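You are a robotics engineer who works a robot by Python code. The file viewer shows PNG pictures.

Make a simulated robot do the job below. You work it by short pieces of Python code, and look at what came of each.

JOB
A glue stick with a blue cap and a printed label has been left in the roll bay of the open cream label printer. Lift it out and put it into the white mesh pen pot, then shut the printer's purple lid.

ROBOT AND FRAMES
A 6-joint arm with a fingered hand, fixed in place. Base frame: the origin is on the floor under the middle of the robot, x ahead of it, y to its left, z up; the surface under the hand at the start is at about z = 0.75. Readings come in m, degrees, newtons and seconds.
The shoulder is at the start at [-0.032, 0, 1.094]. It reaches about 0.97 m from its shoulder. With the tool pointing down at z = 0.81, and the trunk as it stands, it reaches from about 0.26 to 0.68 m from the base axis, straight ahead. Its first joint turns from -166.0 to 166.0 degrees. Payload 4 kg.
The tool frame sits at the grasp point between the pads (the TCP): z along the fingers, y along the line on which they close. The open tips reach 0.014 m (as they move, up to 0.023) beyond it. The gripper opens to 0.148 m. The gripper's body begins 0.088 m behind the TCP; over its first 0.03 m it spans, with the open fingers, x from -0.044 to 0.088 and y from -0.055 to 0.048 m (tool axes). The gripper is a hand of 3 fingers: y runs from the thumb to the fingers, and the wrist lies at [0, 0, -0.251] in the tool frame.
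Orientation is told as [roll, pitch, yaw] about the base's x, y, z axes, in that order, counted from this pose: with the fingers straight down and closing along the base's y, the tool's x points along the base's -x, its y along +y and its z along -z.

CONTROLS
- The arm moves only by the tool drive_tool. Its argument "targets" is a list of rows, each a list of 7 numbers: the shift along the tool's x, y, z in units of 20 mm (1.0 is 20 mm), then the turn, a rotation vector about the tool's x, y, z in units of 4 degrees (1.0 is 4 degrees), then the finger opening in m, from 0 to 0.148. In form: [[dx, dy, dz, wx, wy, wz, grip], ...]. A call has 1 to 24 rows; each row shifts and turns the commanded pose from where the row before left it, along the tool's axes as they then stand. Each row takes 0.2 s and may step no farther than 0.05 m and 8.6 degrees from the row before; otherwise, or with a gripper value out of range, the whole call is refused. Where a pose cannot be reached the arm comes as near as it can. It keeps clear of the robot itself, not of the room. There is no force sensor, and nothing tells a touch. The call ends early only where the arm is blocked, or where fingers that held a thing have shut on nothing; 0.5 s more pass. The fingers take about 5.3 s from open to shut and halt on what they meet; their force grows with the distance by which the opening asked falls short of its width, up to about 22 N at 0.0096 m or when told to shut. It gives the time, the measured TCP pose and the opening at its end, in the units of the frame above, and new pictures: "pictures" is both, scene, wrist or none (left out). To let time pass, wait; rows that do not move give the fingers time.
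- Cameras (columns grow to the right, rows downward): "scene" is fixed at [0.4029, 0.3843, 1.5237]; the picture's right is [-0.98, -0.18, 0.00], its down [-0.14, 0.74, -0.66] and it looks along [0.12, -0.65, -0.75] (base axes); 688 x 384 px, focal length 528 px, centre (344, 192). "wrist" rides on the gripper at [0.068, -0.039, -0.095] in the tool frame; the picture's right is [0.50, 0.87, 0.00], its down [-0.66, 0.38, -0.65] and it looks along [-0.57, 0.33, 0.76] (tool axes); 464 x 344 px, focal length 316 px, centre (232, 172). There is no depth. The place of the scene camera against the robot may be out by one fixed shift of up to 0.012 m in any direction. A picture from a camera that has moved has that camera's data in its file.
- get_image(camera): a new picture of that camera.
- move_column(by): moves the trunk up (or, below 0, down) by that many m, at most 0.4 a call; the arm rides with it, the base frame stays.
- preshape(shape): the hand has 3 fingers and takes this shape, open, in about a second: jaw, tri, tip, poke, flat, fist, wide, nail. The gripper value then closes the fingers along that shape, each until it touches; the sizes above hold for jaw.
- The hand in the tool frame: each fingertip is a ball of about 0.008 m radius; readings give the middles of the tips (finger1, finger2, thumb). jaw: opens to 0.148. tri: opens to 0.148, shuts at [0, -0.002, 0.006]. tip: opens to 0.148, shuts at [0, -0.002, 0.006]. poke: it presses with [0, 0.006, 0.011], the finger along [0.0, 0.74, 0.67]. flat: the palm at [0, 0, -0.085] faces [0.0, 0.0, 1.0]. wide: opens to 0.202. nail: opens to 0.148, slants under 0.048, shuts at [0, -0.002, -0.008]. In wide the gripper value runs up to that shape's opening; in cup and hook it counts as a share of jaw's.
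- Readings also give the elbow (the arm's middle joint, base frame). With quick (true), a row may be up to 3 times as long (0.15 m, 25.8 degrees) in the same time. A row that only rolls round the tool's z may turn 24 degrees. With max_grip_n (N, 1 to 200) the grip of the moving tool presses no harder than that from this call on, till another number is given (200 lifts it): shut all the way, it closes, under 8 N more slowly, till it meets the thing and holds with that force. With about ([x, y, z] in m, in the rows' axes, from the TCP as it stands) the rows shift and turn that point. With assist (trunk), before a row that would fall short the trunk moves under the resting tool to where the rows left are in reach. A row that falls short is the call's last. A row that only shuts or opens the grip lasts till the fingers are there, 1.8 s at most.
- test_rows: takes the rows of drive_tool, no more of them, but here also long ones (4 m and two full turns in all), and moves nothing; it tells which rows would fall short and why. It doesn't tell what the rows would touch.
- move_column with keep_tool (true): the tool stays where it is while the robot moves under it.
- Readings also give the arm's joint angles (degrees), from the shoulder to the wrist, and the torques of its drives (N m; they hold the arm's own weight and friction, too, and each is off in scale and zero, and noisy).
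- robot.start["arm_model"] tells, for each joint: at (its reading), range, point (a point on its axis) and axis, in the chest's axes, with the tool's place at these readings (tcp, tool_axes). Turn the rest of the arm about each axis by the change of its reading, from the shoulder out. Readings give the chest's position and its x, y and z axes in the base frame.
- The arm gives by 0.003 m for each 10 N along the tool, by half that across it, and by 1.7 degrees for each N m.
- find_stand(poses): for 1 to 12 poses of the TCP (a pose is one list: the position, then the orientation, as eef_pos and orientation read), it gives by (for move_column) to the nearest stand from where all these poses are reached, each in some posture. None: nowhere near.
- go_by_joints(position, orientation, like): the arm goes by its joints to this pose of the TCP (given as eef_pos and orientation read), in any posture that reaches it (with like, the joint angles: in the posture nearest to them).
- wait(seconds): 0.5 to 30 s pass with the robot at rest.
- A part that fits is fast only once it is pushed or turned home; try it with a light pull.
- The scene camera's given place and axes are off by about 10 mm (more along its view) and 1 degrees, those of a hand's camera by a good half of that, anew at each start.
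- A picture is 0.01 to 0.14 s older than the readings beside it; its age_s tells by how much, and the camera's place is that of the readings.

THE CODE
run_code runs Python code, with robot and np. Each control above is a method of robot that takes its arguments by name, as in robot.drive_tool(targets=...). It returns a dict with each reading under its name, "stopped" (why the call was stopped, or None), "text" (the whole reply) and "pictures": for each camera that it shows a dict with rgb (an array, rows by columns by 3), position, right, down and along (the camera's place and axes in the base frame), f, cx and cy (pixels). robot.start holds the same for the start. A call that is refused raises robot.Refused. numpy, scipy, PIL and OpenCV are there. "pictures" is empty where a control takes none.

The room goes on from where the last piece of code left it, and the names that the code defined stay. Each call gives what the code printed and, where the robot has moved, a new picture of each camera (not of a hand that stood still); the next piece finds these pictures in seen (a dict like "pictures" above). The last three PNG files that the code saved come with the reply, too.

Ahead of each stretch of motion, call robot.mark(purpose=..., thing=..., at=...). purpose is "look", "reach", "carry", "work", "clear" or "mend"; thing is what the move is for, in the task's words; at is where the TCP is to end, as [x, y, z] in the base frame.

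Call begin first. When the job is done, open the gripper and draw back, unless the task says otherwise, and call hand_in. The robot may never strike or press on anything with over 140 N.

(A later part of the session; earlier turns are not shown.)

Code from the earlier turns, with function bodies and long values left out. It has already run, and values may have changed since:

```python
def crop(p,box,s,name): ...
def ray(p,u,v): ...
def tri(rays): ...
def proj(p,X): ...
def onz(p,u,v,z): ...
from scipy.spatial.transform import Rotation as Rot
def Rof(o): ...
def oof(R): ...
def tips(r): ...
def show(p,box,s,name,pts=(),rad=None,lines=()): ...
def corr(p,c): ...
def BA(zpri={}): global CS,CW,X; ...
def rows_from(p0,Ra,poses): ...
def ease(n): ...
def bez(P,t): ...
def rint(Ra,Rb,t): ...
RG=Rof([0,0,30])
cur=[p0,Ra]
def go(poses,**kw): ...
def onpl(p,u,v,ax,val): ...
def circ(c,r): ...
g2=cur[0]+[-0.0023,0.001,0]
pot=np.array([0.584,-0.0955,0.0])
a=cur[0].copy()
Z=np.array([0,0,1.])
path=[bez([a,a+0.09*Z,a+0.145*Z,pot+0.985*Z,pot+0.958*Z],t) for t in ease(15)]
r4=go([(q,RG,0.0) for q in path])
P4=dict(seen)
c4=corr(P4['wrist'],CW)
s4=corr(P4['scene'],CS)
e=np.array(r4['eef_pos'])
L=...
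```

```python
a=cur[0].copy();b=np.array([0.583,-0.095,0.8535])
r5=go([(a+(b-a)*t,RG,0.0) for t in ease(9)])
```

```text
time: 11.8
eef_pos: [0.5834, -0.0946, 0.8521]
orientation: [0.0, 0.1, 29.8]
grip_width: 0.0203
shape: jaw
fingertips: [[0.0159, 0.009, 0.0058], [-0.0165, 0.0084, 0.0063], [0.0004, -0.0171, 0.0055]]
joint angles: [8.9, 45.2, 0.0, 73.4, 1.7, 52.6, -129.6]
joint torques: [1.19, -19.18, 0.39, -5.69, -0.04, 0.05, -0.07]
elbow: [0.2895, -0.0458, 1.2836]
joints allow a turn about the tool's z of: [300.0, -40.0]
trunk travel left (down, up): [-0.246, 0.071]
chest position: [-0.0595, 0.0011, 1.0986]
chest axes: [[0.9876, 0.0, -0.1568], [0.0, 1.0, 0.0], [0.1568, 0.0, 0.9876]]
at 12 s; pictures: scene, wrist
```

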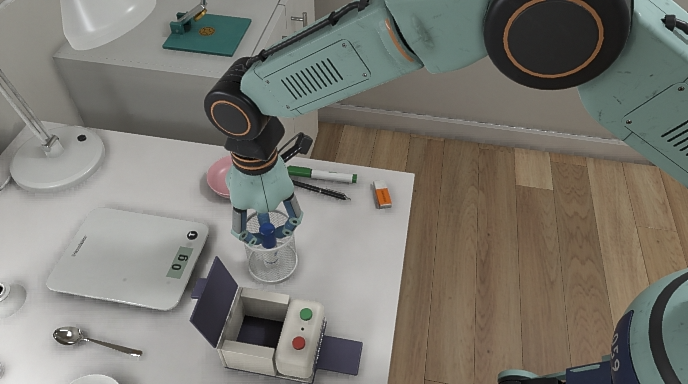

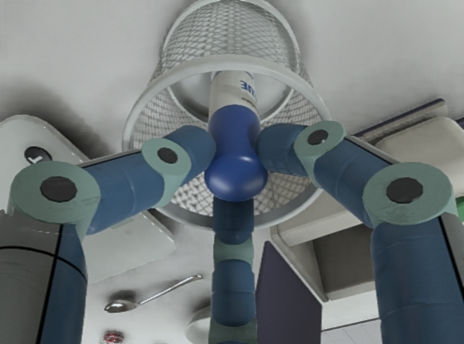

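```python
P5=dict(seen)
c5=corr(P5['wrist'],CW);s5=corr(P5['scene'],CS)
print(P5['wrist']['position']-Rof(r5['orientation'])@[0.068,-0.039,-0.095])
L=[circ([0.584,-0.096,0.8454],0.040),circ([0.584,-0.096,0.756],0.040)]
show(c5,(60,0,400,260),4,'a.png',tips(r5),lines=L)
show(s5,(210,180,330,300),8,'b.png',tips(r5))
```

```text
[ 0.5831 -0.0945  0.852 ]
at 12 s; pictures: a.png, b.png
```

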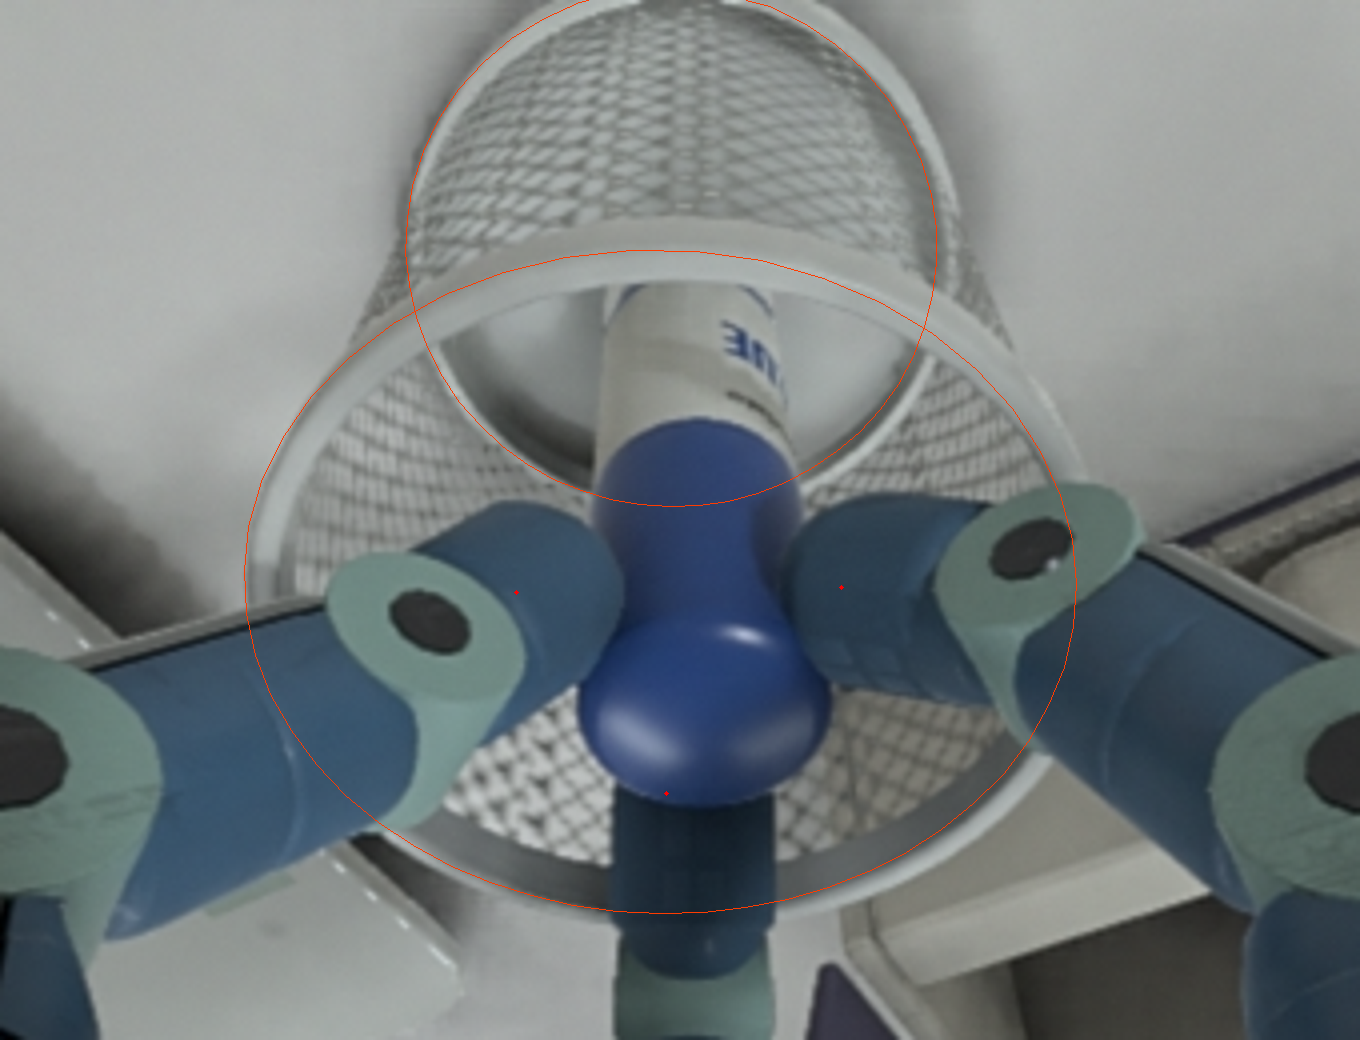

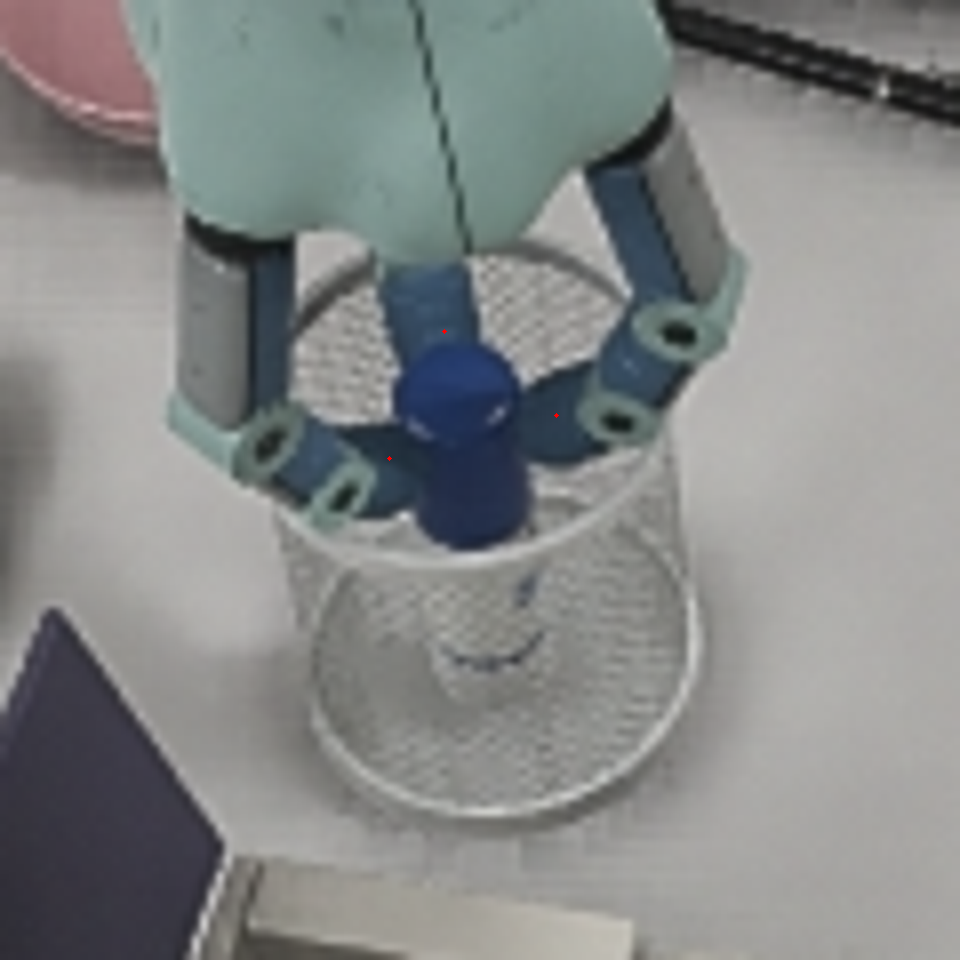

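```python
a=cur[0].copy();b=a+[0,0,0.04]
robot.mark(purpose='clear',thing='glue stick',at=b.tolist())
r6=go([(a,RG,0.029)]+[(a+(b-a)*t,RG,gq) for t,gq in zip(ease(4),[0.029,0.029,0.04,0.04])])
rr=0.045
m=RG.T@np.array([rr/2,0,-0.006])
H=np.array([0.605,0.042,0.8175])
def tcp_for(M,phi):
    R=Rot.from_euler('y',phi,degrees=True).as_matrix()@RG
    return np.array(M)-R@m,R
def Mof(th,s=0.060,n=0.0118):
    t=np.radians(th);return H+s*np.array([-np.cos(t),0,np.sin(t)])+n*np.array([np.sin(t),0,np.cos(t)])
arc=[(*tcp_for(Mof(112*(1-t)),18*min(1,t*1.6)),0.075) for t in ease(18)]
for q,R,_ in arc: print(q,q+R@m,q+R@np.array([0.866*rr,0.5*rr,0.006]))
print(robot.test_rows(targets=rows_from(cur[0],cur[1],[(np.array([0.617,0.042,0.93]),RG,0.075),(*tcp_for(Mof(112),0),0.075)]+arc))['text'])
```

```text
time: 13.8
eef_pos: [0.5839, -0.0956, 0.8934]
orientation: [0.0, 0.0, 29.8]
grip_width: 0.0397
shape: jaw
fingertips: [[0.024, 0.0147, 0.0067], [-0.0241, 0.0141, 0.006], [-0.0001, -0.0276, 0.0061]]
joint angles: [9.0, 41.7, 0.0, 72.9, 1.6, 56.5, -129.6]
joint torques: [0.66, -17.9, 0.37, -6.06, -0.06, 0.16, 0.03]
elbow: [0.2779, -0.0423, 1.304]
joints allow a turn about the tool's z of: [300.0, -40.0]
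trunk travel left (down, up): [-0.246, 0.071]
chest position: [-0.0596, 0.0011, 1.0986]
chest axes: [[0.9876, 0.0, -0.1568], [0.0, 1.0, 0.0], [0.1568, 0.0, 0.9876]]
[0.615  0.042  0.8754] [0.6375 0.042  0.8693] [0.57   0.042  0.8696]
[0.6125 0.042  0.8772] [0.6349 0.042  0.8708] [0.5674 0.042  0.872 ]
[0.6084 0.042  0.8798] [0.6307 0.042  0.873 ] [0.5632 0.042  0.8755]
[0.6028 0.042  0.8827] [0.6249 0.042  0.8753] [0.5575 0.042  0.8796]
[0.5959 0.042  0.8854] [0.6177 0.042  0.8773] [0.5505 0.042  0.8837]
[0.5878 0.042  0.8874] [0.6094 0.042  0.8785] [0.5424 0.042  0.8873]
[0.579  0.042  0.8882] [0.6002 0.042  0.8785] [0.5336 0.042  0.8898]
[0.5699 0.042  0.8875] [0.5906 0.042  0.8769] [0.5246 0.042  0.891 ]
[0.5609 0.042  0.8852] [0.5812 0.042  0.8738] [0.5159 0.042  0.8906]
[0.5526 0.042  0.8815] [0.5724 0.042  0.8693] [0.5078 0.042  0.8888]
[0.5452 0.042  0.8761] [0.5647 0.042  0.8635] [0.5005 0.042  0.8843]
[0.5387 0.042  0.8696] [0.5583 0.042  0.8569] [0.4941 0.042  0.8778]
[0.5337 0.042  0.8628] [0.5533 0.042  0.8501] [0.4891 0.042  0.871 ]
[0.5302 0.042  0.8563] [0.5497 0.042  0.8436] [0.4855 0.042  0.8645]
[0.5278 0.042  0.8505] [0.5473 0.042  0.8378] [0.4831 0.042  0.8587]
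[0.5264 0.042  0.846 ] [0.5459 0.042  0.8333] [0.4817 0.042  0.8542]
[0.5257 0.042  0.843 ] [0.5452 0.042  0.8303] [0.481  0.042  0.8512]
[0.5255 0.042  0.842 ] [0.545  0.042  0.8293] [0.4808 0.042  0.8502]
every row is in reach
fingertips at the last pose, as now bent (base frame): [[0.499, 0.042, 0.845], [0.538, 0.065, 0.832], [0.538, 0.017, 0.832]]
at 14 s; pictures: scene, wrist
```

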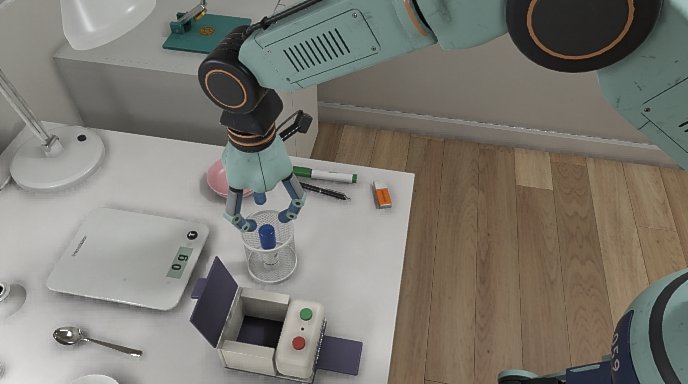

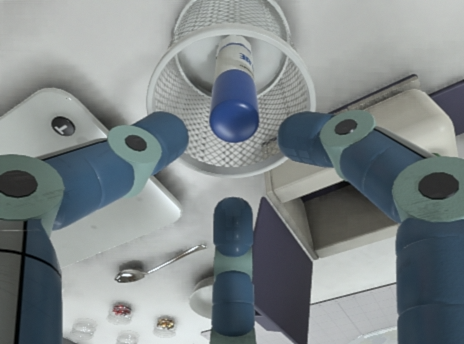

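```python
P6=dict(seen)
a=cur[0].copy();b=np.array([0.6195,0.042,0.876])
cp=[a,[0.585,-0.09,0.945],[0.6195,0.042,0.945],[0.6195,0.042,0.925],b]
# clearance of the three tips to lid and tab
lid=np.array([[0.607+0.02*s,y,0.818+0.0725*s] for s in np.linspace(0,1,30) for y in np.linspace(-0.007,0.091,40)]+[[0.626+0.015*s,y,0.888-0.004*s] for s in np.linspace(0,1,8) for y in np.linspace(0.027,0.057,12)])
cl=min(np.linalg.norm(lid-(bez(cp,t)+[rr*np.cos(k),rr*np.sin(k),-0.006]),axis=1).min() for t in np.linspace(0,1,100) for k in np.radians([60,-60,180]))
print('clearance',cl-0.009)
assert cl>0.013
robot.mark(purpose='reach',thing="printer's purple lid",at=b.tolist())
r7=go([(bez(cp,t),RG,0.075) for t in ease(11)],max_grip_n=200)
```

```text
clearance 0.00581895621439108
time: 16.3
eef_pos: [0.6209, 0.0406, 0.8758]
orientation: [0.0, 0.1, 29.8]
grip_width: 0.0747
shape: jaw
fingertips: [[0.0391, 0.0227, 0.0056], [-0.0391, 0.0226, 0.0059], [-0.0006, -0.0447, 0.0065]]
joint angles: [-3.6, 48.3, 0.0, 62.3, -0.7, 60.5, -115.9]
joint torques: [0.34, -19.83, 0.45, -5.85, -0.07, 0.06, 0.0]
elbow: [0.3018, 0.0208, 1.2657]
joints allow a turn about the tool's z of: [280.0, -50.0]
trunk travel left (down, up): [-0.246, 0.071]
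chest position: [-0.0595, 0.0011, 1.0986]
chest axes: [[0.9876, 0.0, -0.1568], [0.0, 1.0, 0.0], [0.1568, 0.0, 0.9876]]
at 16 s; pictures: scene, wrist
```

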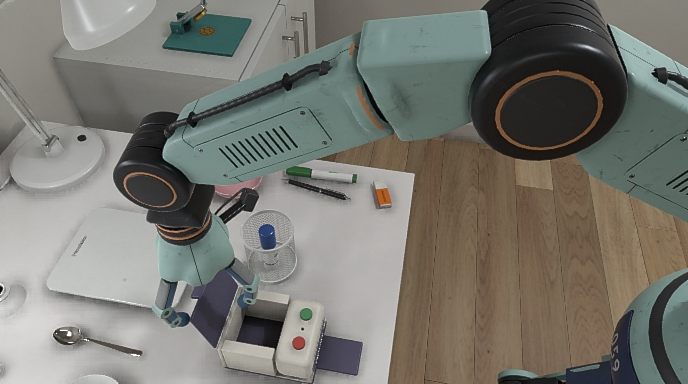

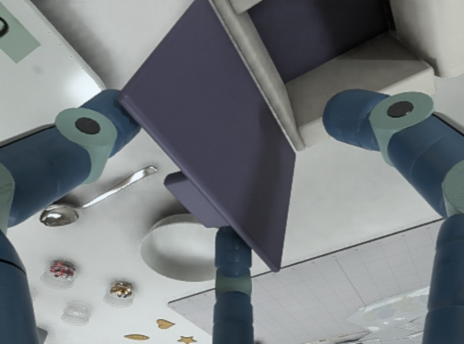

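```python
P7=dict(seen)
c7=corr(P7['wrist'],CW);s7=corr(P7['scene'],CS)
print(P7['wrist']['position']-Rof(r7['orientation'])@[0.068,-0.039,-0.095])
show(c7,(60,0,400,300),4,'a.png',list(X.values())+tips(r7))
show(s7,(140,230,340,384),6,'b.png',tips(r7))
```

```text
[0.6232 0.0418 0.8772]
at 16 s; pictures: a.png, b.png
```

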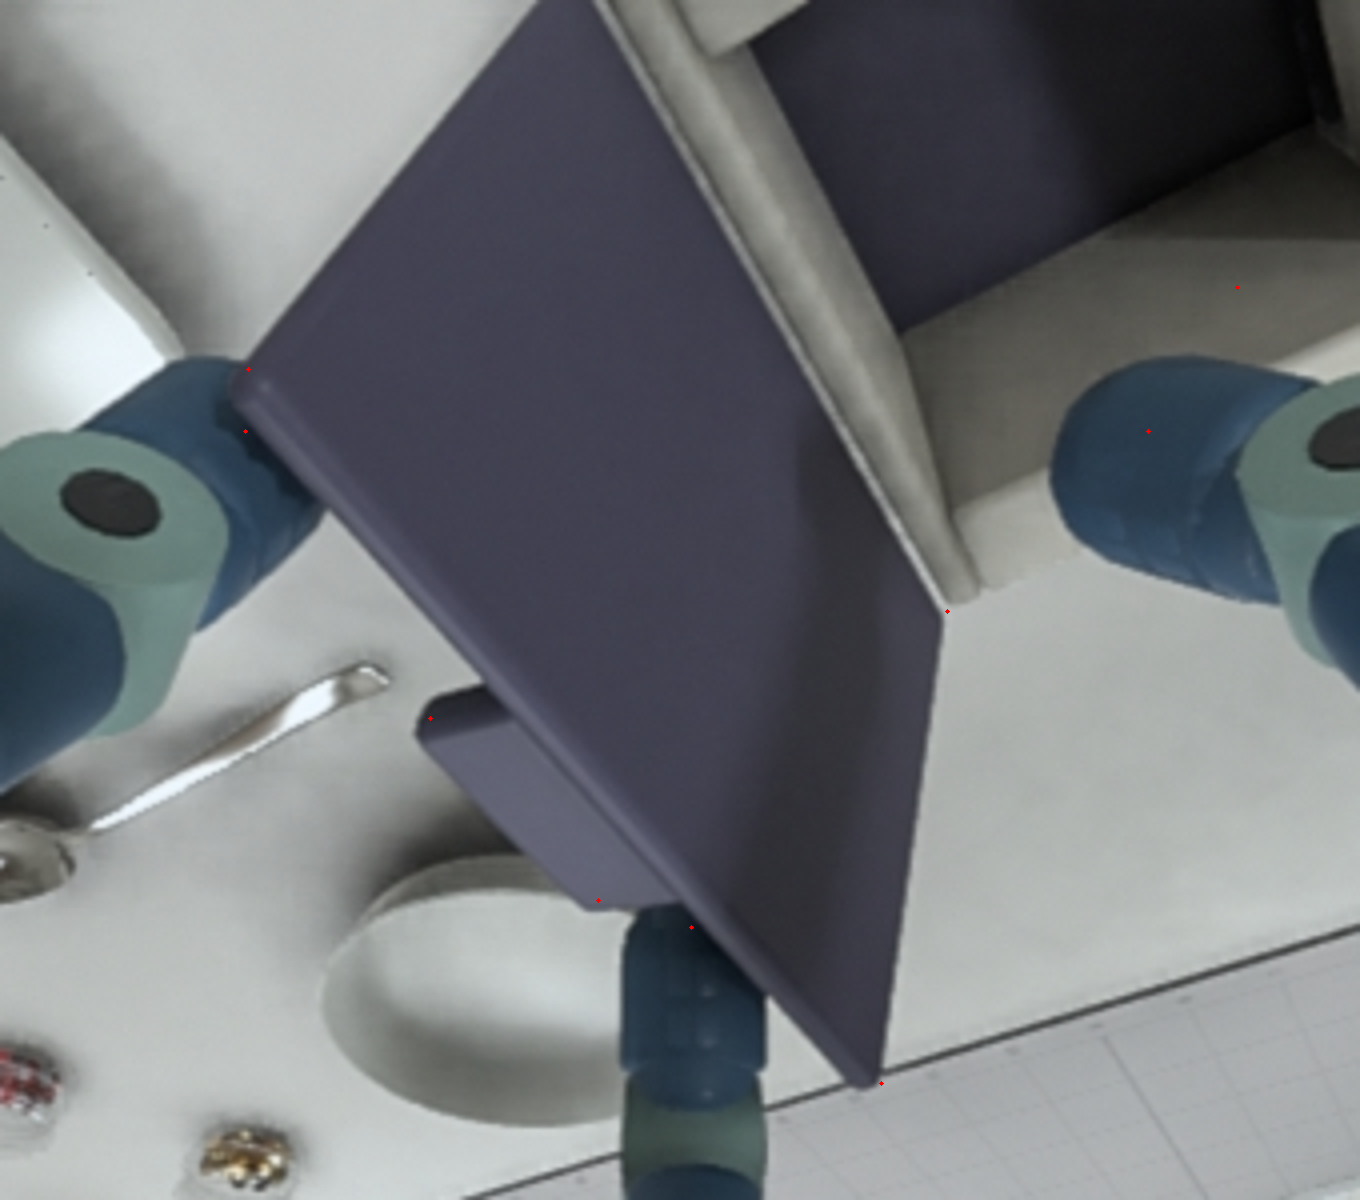

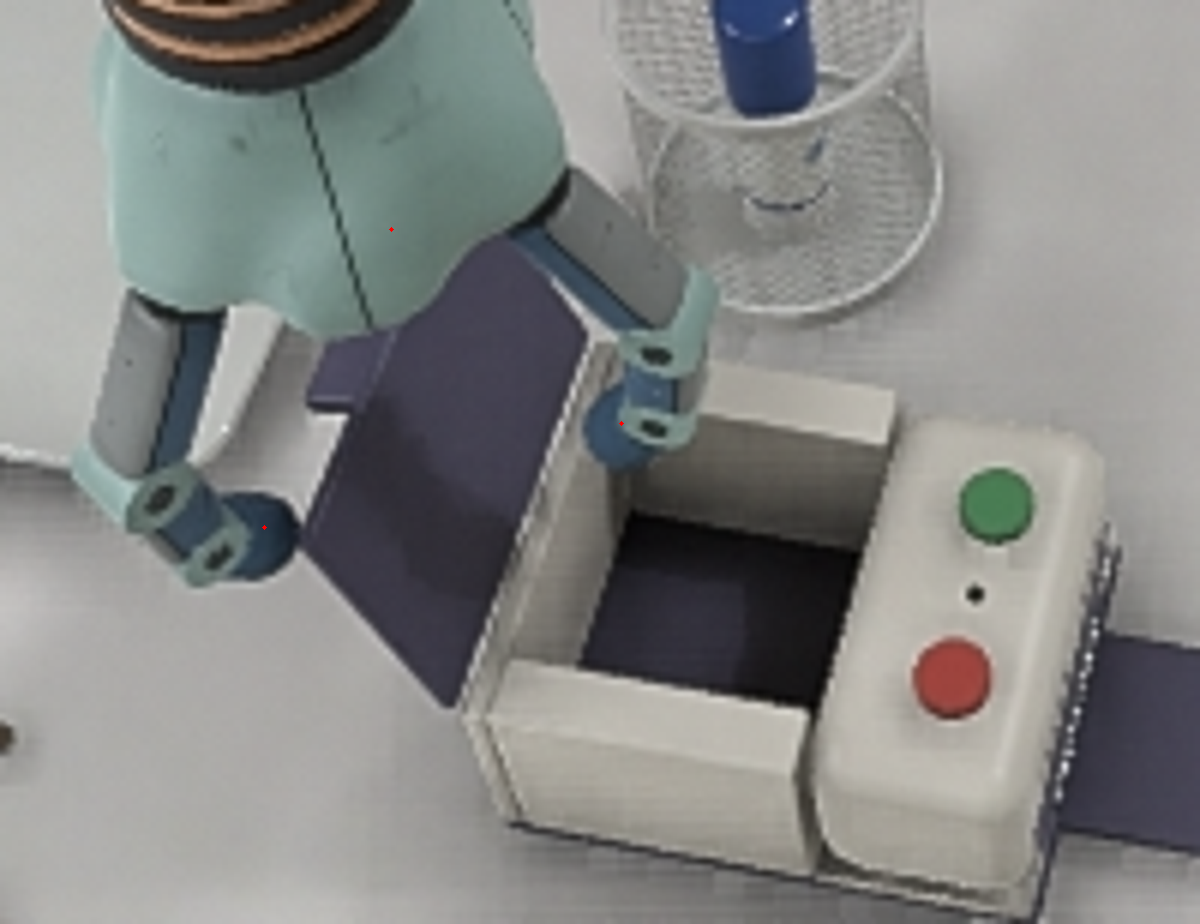

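```python
H=np.array([0.6055,0.042,0.8185])
arc=[(*tcp_for(Mof(117*(1-t)+2*t,0.0615,0.0105),18*min(1,t*1.6)),0.075) for t in ease(18)]
robot.mark(purpose='work',thing="printer's purple lid",at=arc[-1][0].tolist())
r8=go(arc)
print(tips(r8))
```

```text
time: 20.3
eef_pos: [0.5252, 0.041, 0.8431]
orientation: [9.4, 15.7, 31.1]
grip_width: 0.0748
shape: jaw
fingertips: [[0.0391, 0.0227, 0.0056], [-0.0391, 0.0226, 0.0059], [-0.0006, -0.0447, 0.0065]]
joint angles: [-3.6, 49.0, 0.0, 69.0, 0.7, 71.2, -116.4]
joint torques: [0.24, -19.28, 0.38, -5.11, 0.01, 0.37, 0.01]
elbow: [0.307, 0.0197, 1.2606]
joints allow a turn about the tool's z of: [280.0, -50.0]
trunk travel left (down, up): [-0.246, 0.071]
chest position: [-0.0595, 0.0011, 1.0986]
chest axes: [[0.9876, 0.0, -0.1569], [0.0, 1.0, 0.0], [0.1569, 0.0, 0.9876]]
[array([0.4805, 0.0413, 0.8519]), array([0.5449, 0.0801, 0.8305]), array([0.5447, 0.0025, 0.8297])]
at 20 s; pictures: scene, wrist
```

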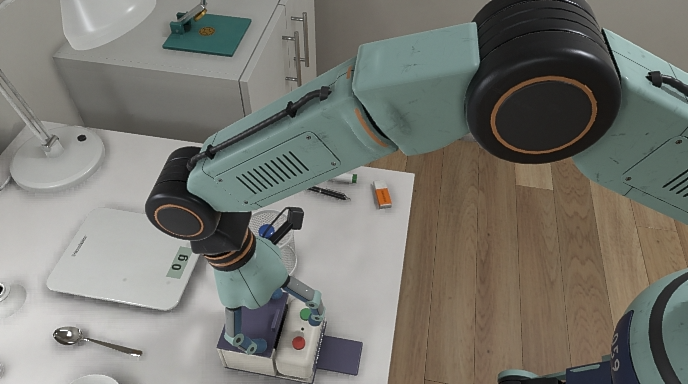

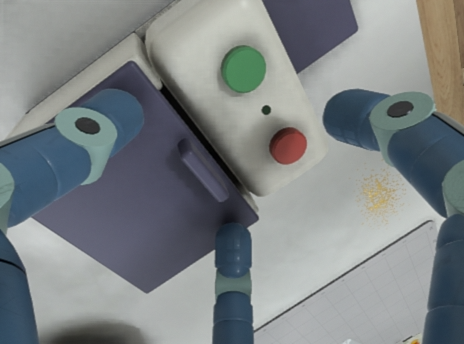

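```python
P8=dict(seen)
c8=corr(P8['wrist'],CW);s8=corr(P8['scene'],CS)
show(c8,(0,0,340,300),4,'a.png',[X[k] for k in X if k.startswith(('wall','lidh','red','green','led'))])
show(s8,(200,270,370,384),8,'b.png')
show(s7,(200,270,370,384),8,'c.png')
```

```text
at 20 s; pictures: a.png, b.png, c.png
```

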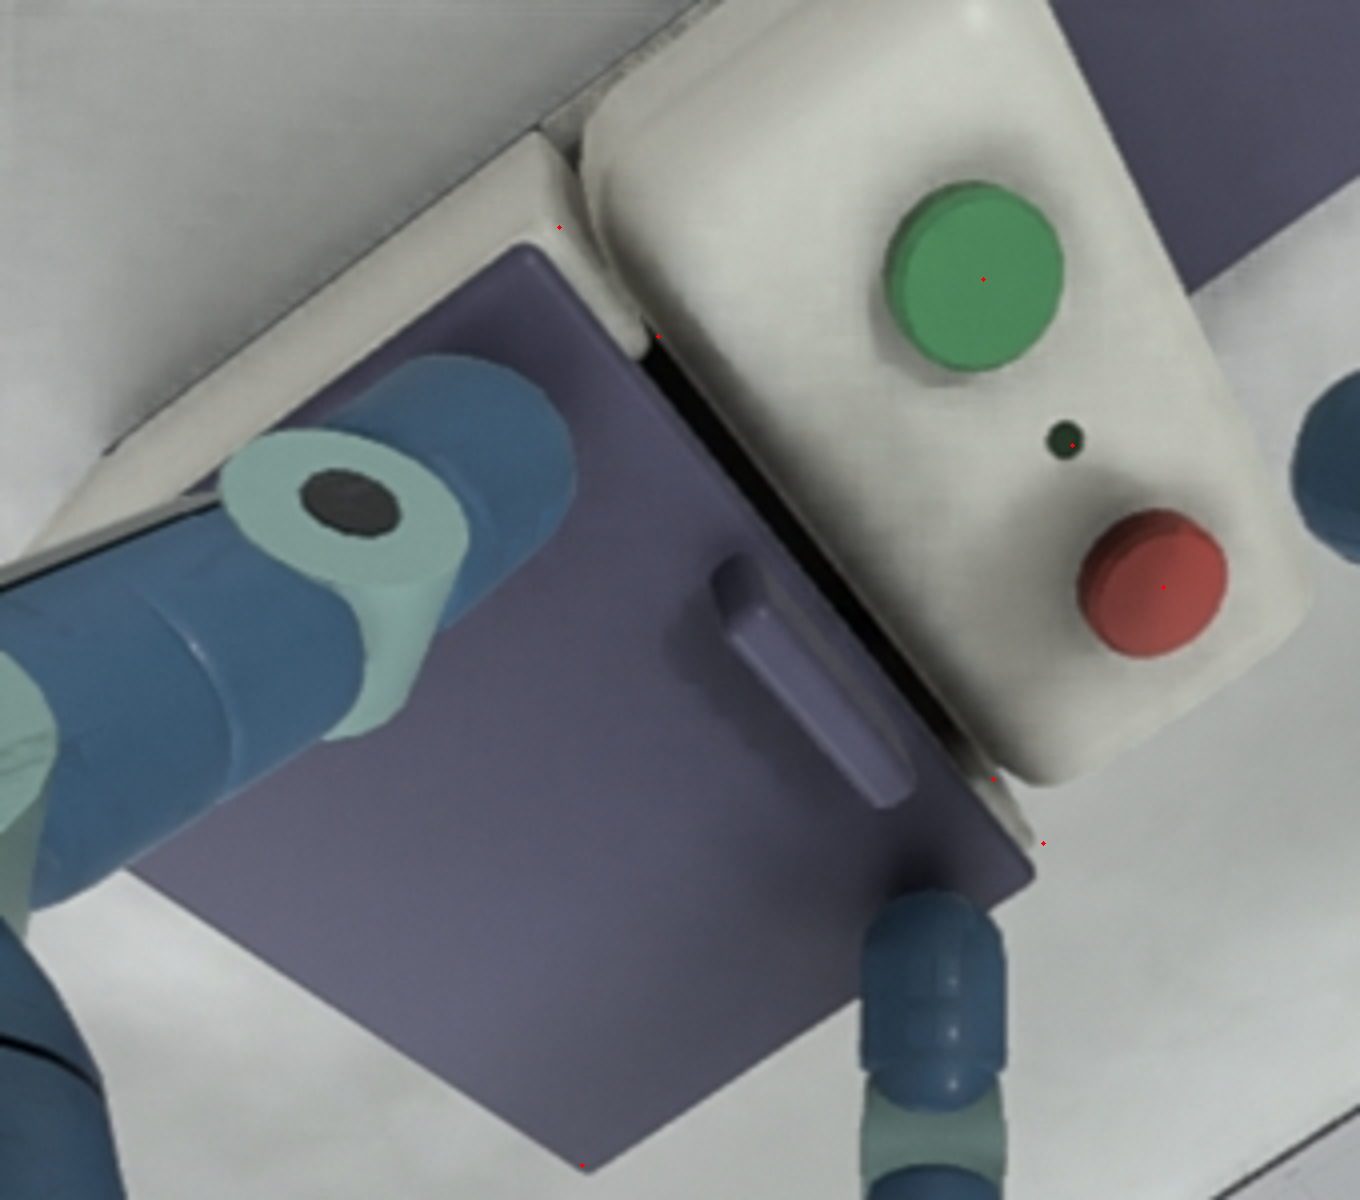

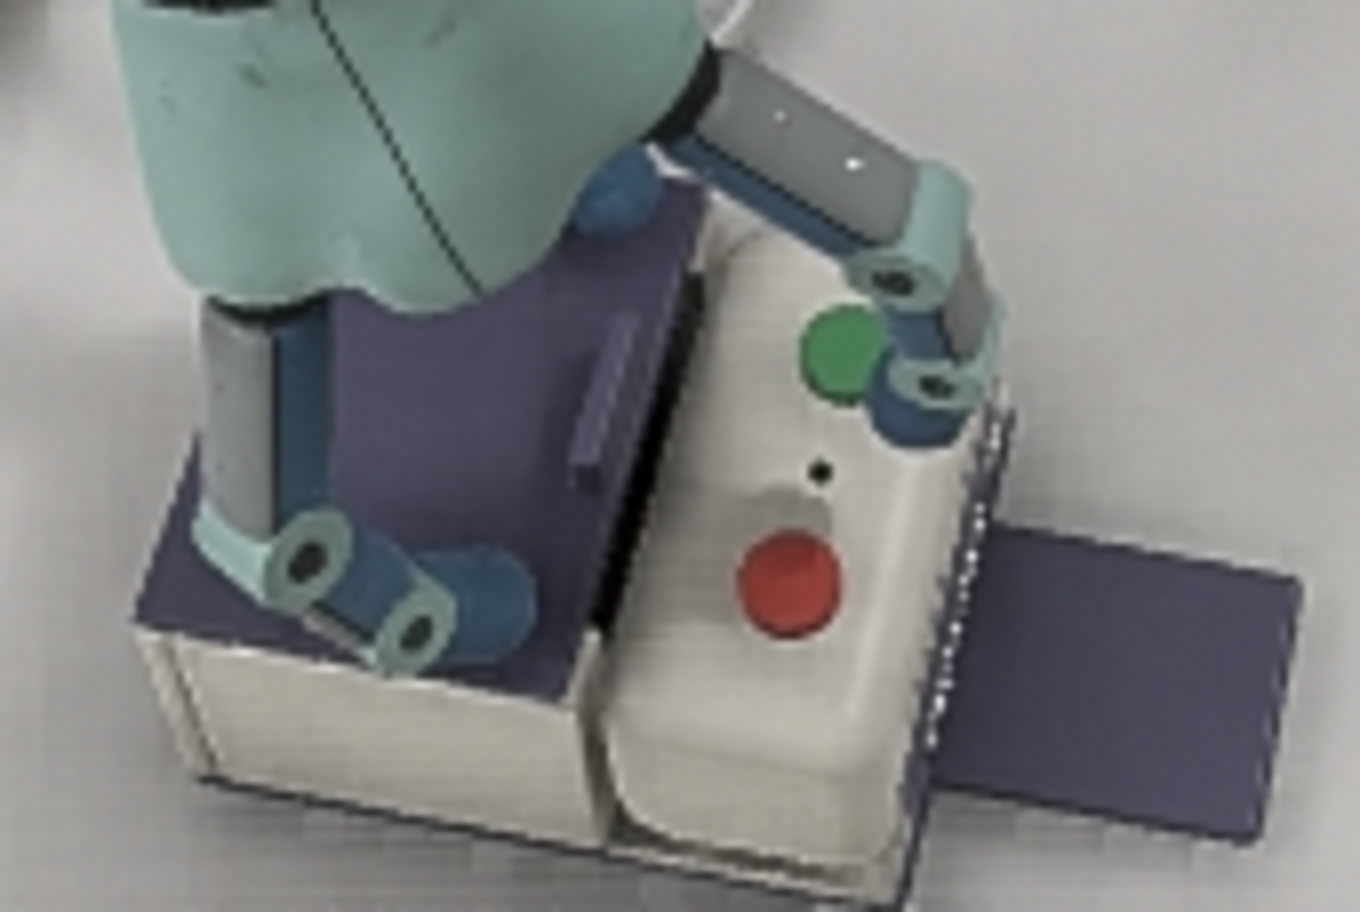

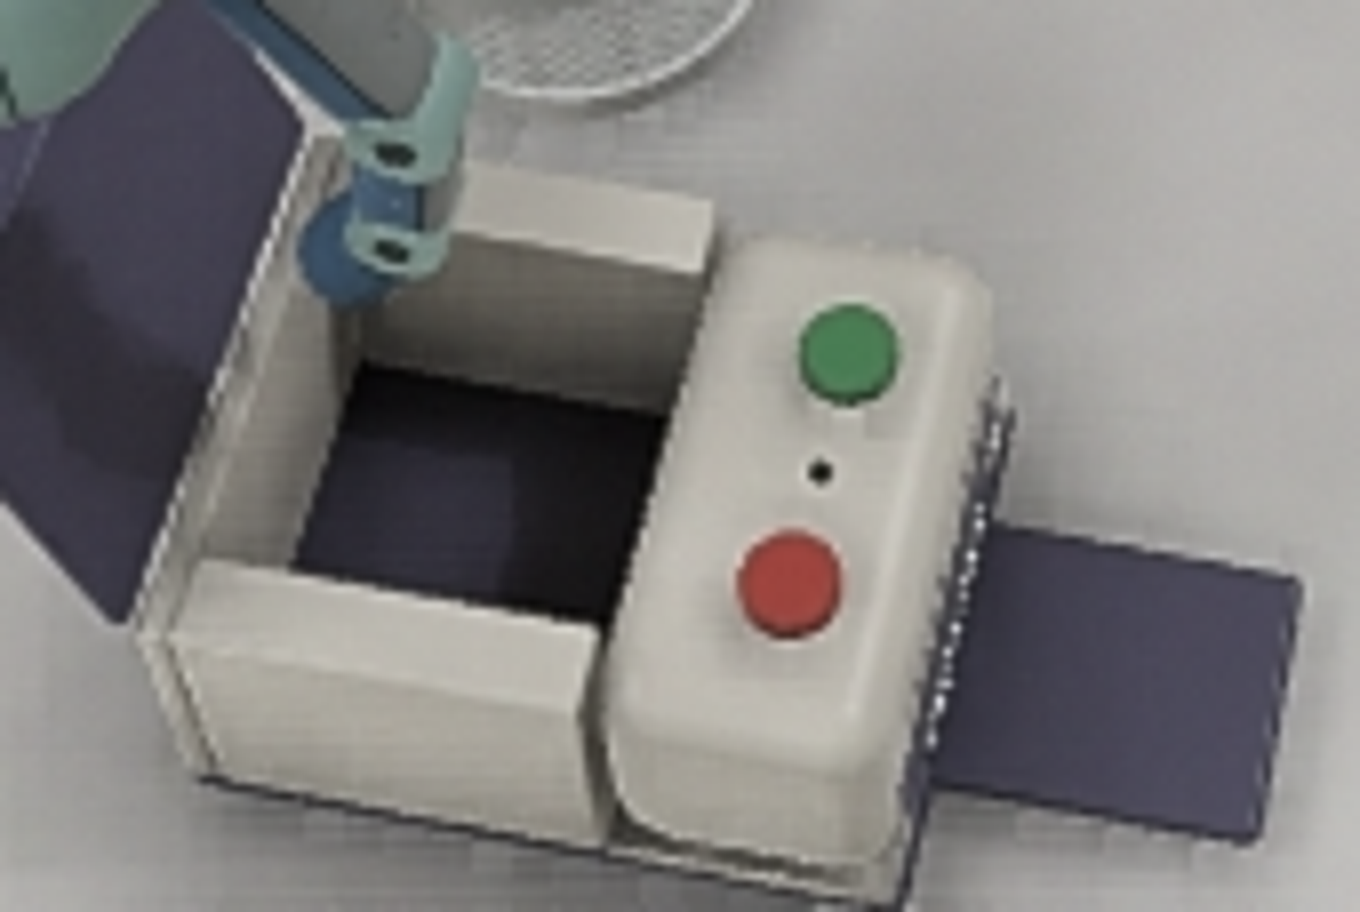

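```python
for n,w,s in [('frontL',(1036,876),(560,703)),('rearL',(588,1174),(136,622)),('frontR',(528,243),(704,190))]:
    print(n,tri([ray(c8,w[0]/4,w[1]/4),ray(s8,200+s[0]/8,270+s[1]/8)]))
a=cur[0].copy();Rt=cur[1]
robot.mark(purpose='work',thing="printer's purple lid",at=(a-[0,0,0.003]).tolist())
r9=go([(a-[0,0,0.0015],Rt,0.075),(a-[0,0,0.003],Rt,0.075)],pictures='both')
show(r9['pictures']['wrist'],(0,0,340,300),4,'a.png')
show(r9['pictures']['scene'],(200,270,370,384),8,'b.png')
```

```text
frontL (array([0.5304, 0.0908, 0.8207]), [np.float64(0.00043802689642185374), np.float64(0.000438026896421543)])
rearL (array([0.6044, 0.0904, 0.8207]), [np.float64(0.0007425187149775259), np.float64(0.0007425187149775303)])
frontR (array([ 0.5312, -0.0082,  0.8194]), [np.float64(5.187253788164462e-05), np.float64(5.187253788145013e-05)])
time: 20.9
eef_pos: [0.5245, 0.0418, 0.8444]
orientation: [9.3, 15.7, 30.9]
grip_width: 0.0743
shape: jaw
fingertips: [[0.0391, 0.0227, 0.0056], [-0.0391, 0.0226, 0.0059], [0.0001, -0.0456, 0.006]]
joint angles: [-3.8, 49.0, 0.0, 69.1, 0.6, 70.9, -116.1]
joint torques: [-0.58, -16.91, 0.29, -4.2, 0.26, 0.07, -0.03]
elbow: [0.306, 0.0201, 1.2584]
joints allow a turn about the tool's z of: [280.0, -50.0]
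trunk travel left (down, up): [-0.246, 0.071]
chest position: [-0.0599, 0.0009, 1.0986]
chest axes: [[0.9877, 0.0, -0.1564], [0.0, 1.0, 0.0002], [0.1564, -0.0002, 0.9877]]
at 21 s; pictures: scene, wrist, a.png, b.png
```

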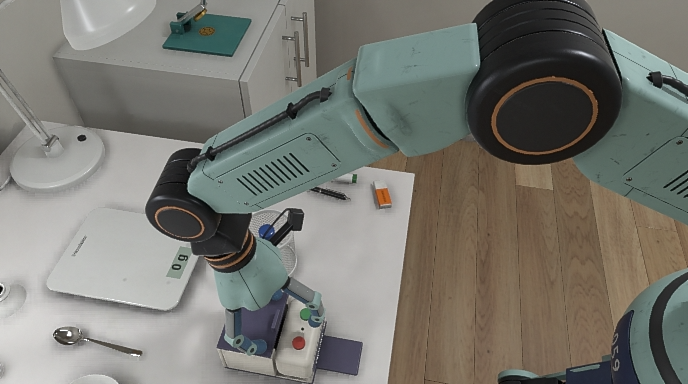

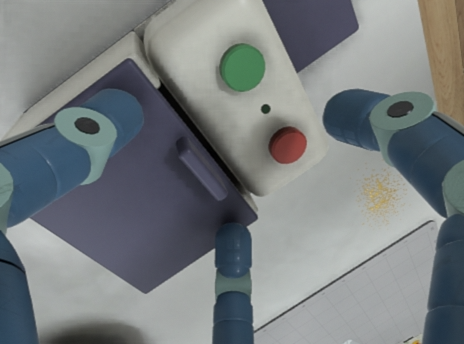

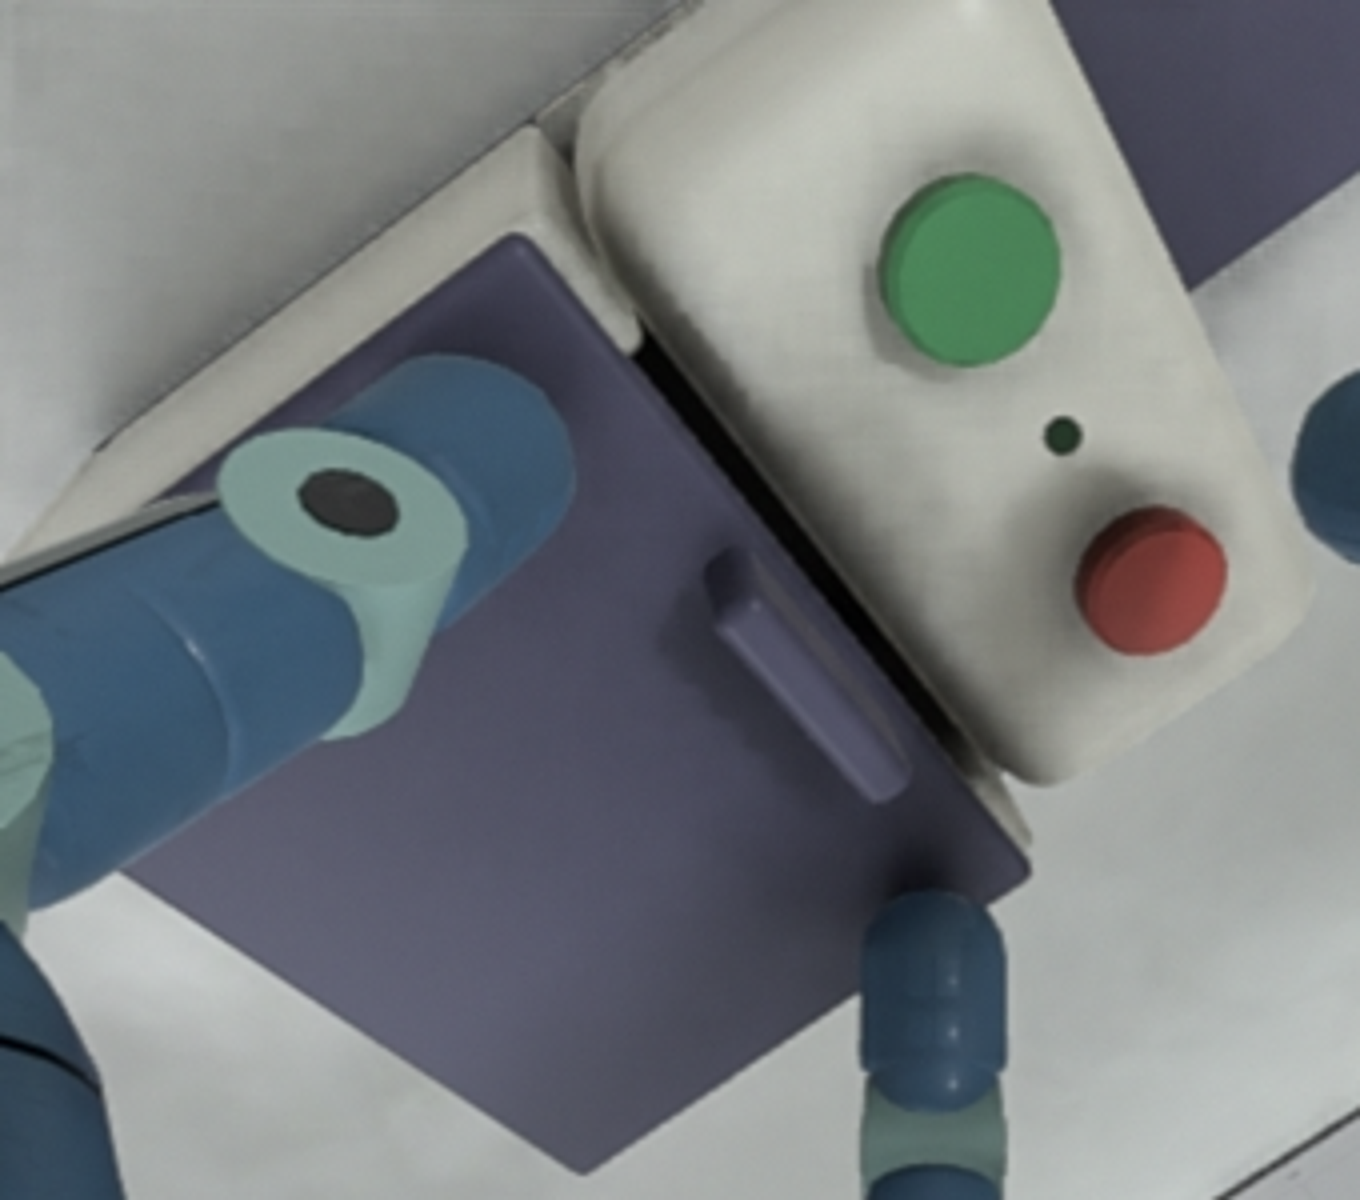

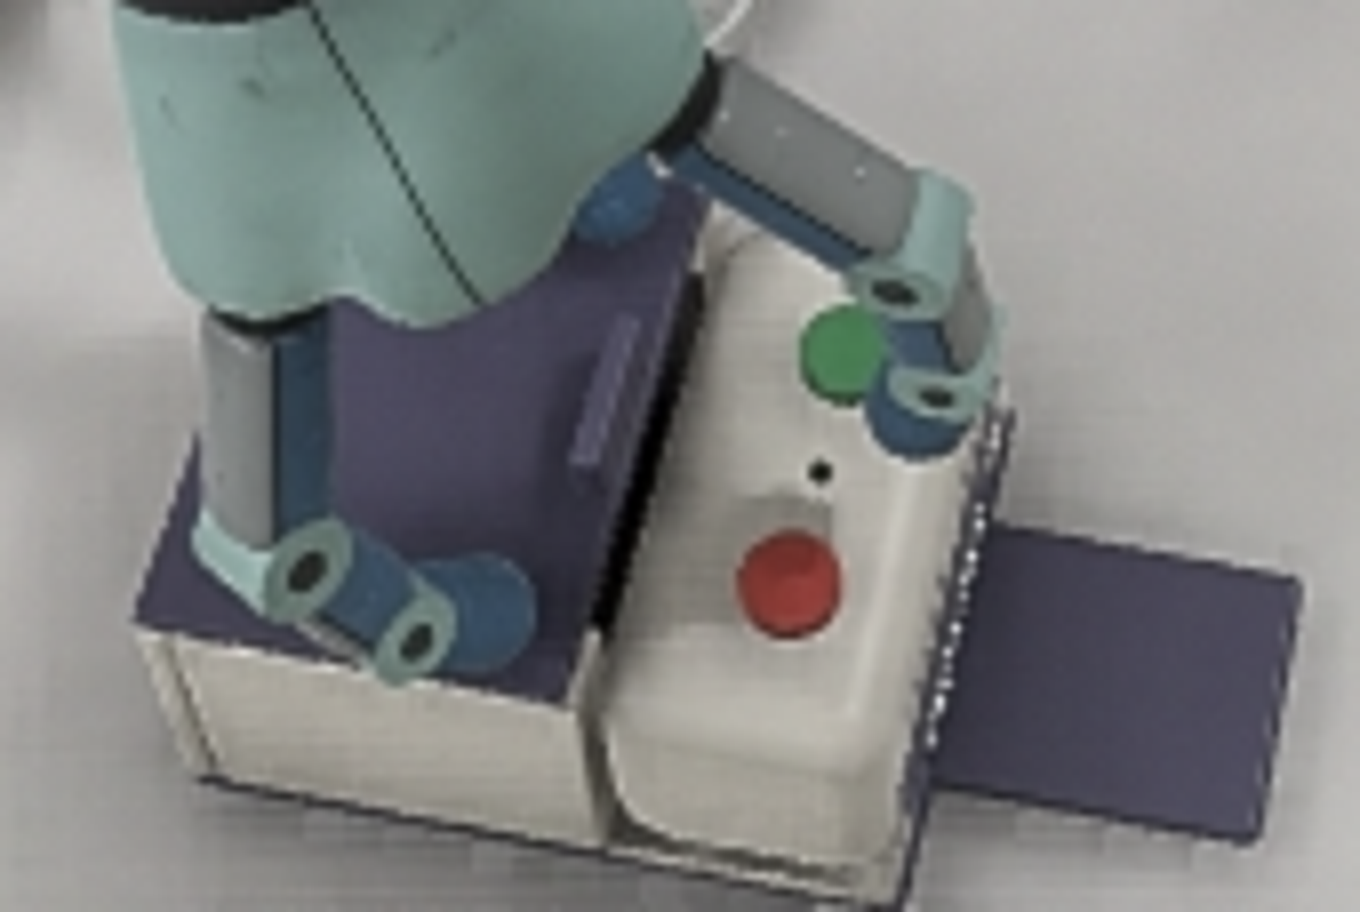

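```python
a=cur[0].copy();b=np.array([0.49,0.03,1.02])
robot.mark(purpose='clear',thing="printer's purple lid",at=b.tolist())
ts=ease(14)
r10=go([(bez([a,a+[0,0,0.09],b],t),rint(Rt,RG,t*t),0.075 if i<2 else 0.148) for i,t in enumerate(ts)],pictures='both')
show(r10['pictures']['scene'],(170,190,380,384),5,'a.png')
show(r10['pictures']['scene'],(200,270,370,384),8,'b.png')
```

```text
time: 24.1
eef_pos: [0.4919, 0.0292, 1.0192]
orientation: [0.3, 0.2, 29.6]
grip_width: 0.1475
shape: jaw
fingertips: [[0.071, 0.0413, 0.0059], [-0.0713, 0.0409, 0.0063], [0.0, -0.0823, 0.0064]]
joint angles: [-3.4, 18.4, 0.0, 92.5, -0.3, 60.3, -116.1]
joint torques: [0.3, -13.78, 0.28, -6.09, -0.05, 0.13, -0.02]
elbow: [0.174, 0.0116, 1.4073]
joints allow a turn about the tool's z of: [280.0, -50.0]
trunk travel left (down, up): [-0.246, 0.071]
chest position: [-0.0596, 0.0011, 1.0985]
chest axes: [[0.9876, 0.0, -0.1568], [0.0, 1.0, 0.0], [0.1568, 0.0, 0.9876]]
at 24 s; pictures: scene, wrist, a.png, b.png
```

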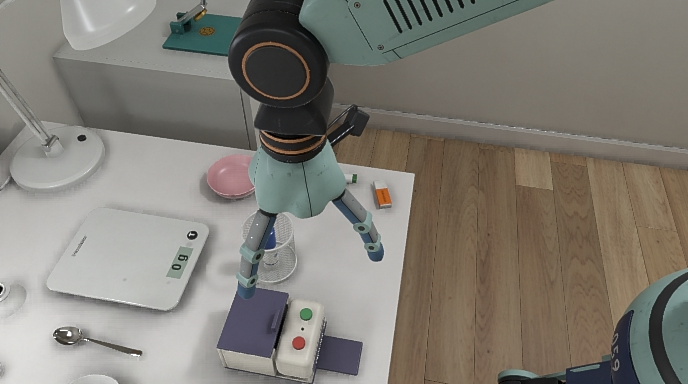

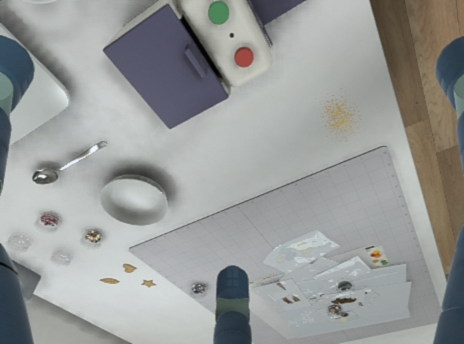

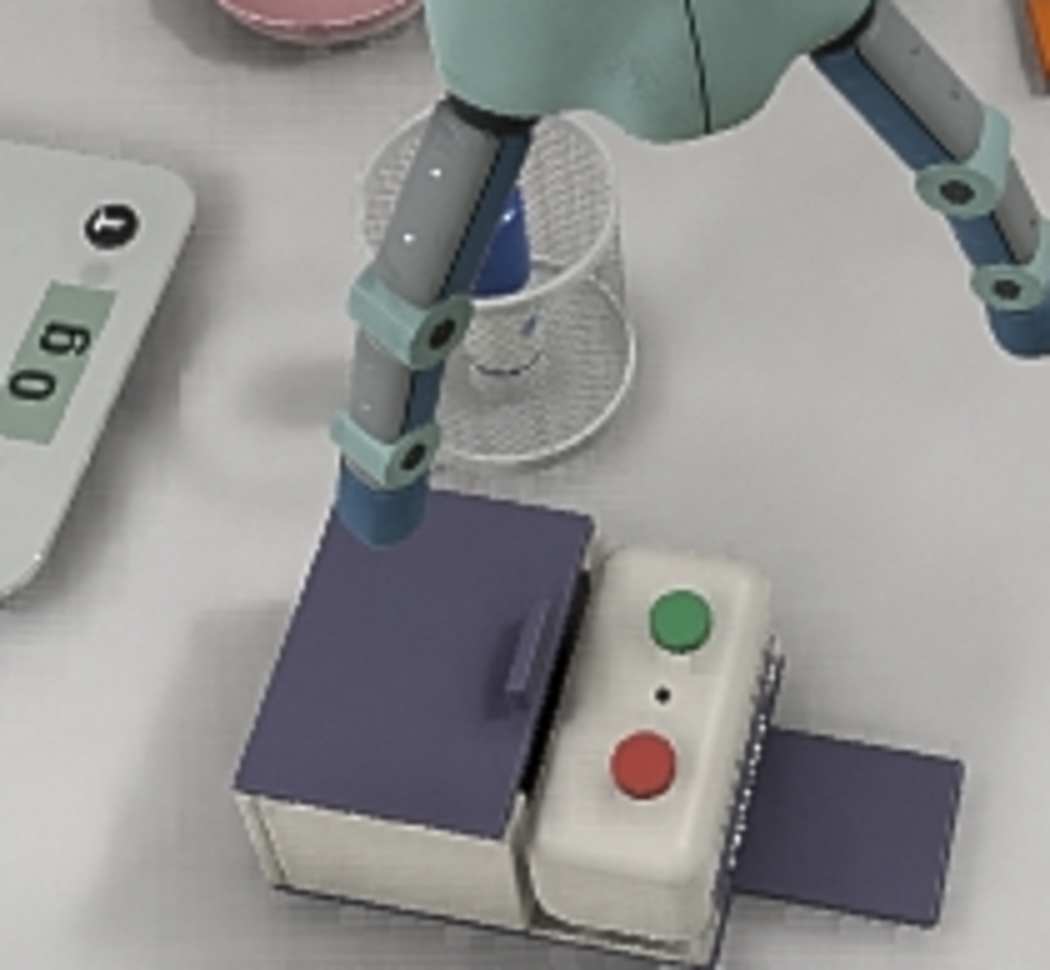

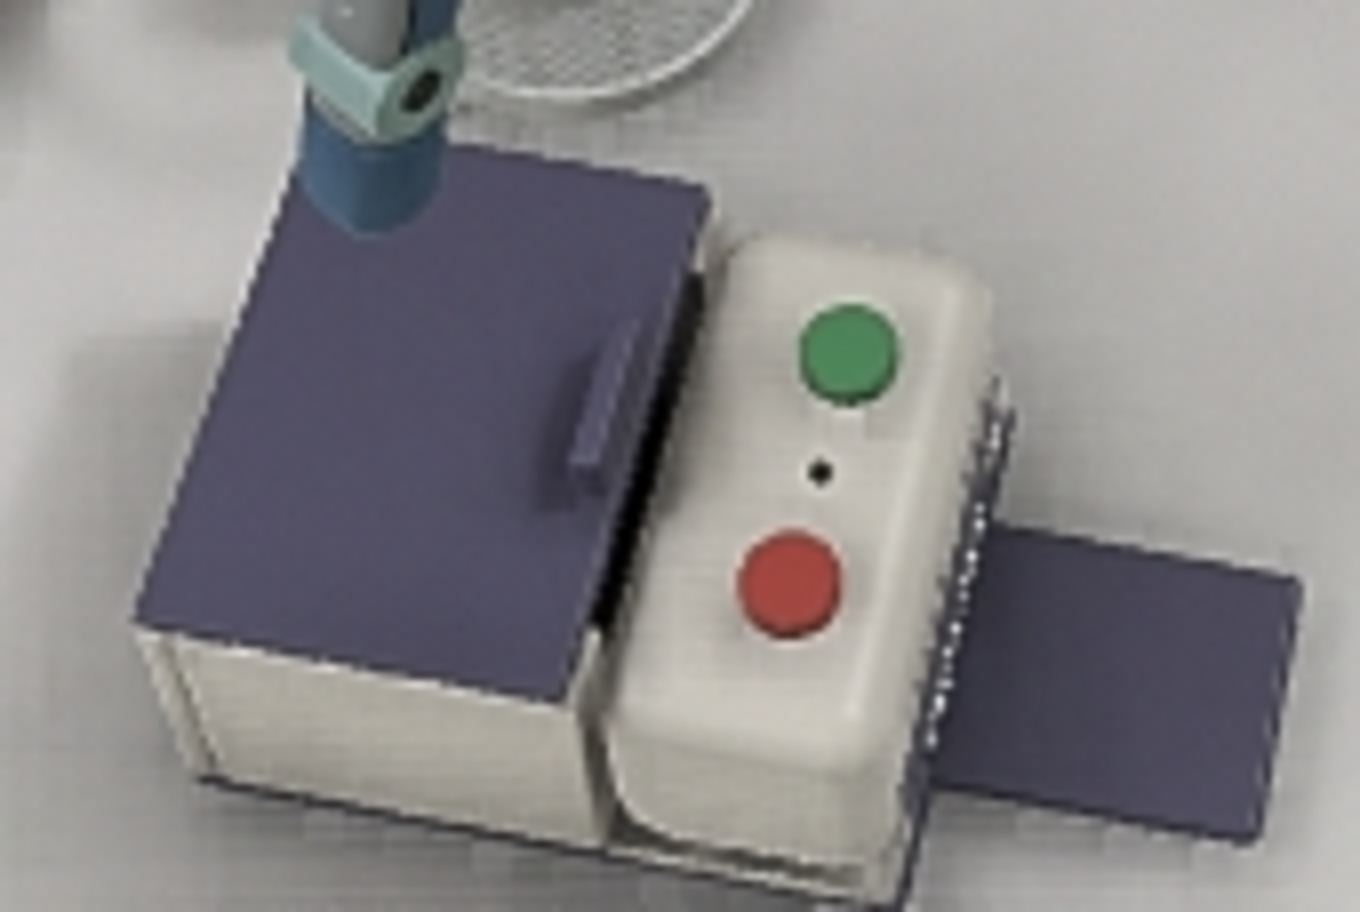

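Request:
hand_in()

```text
Handed in.
```

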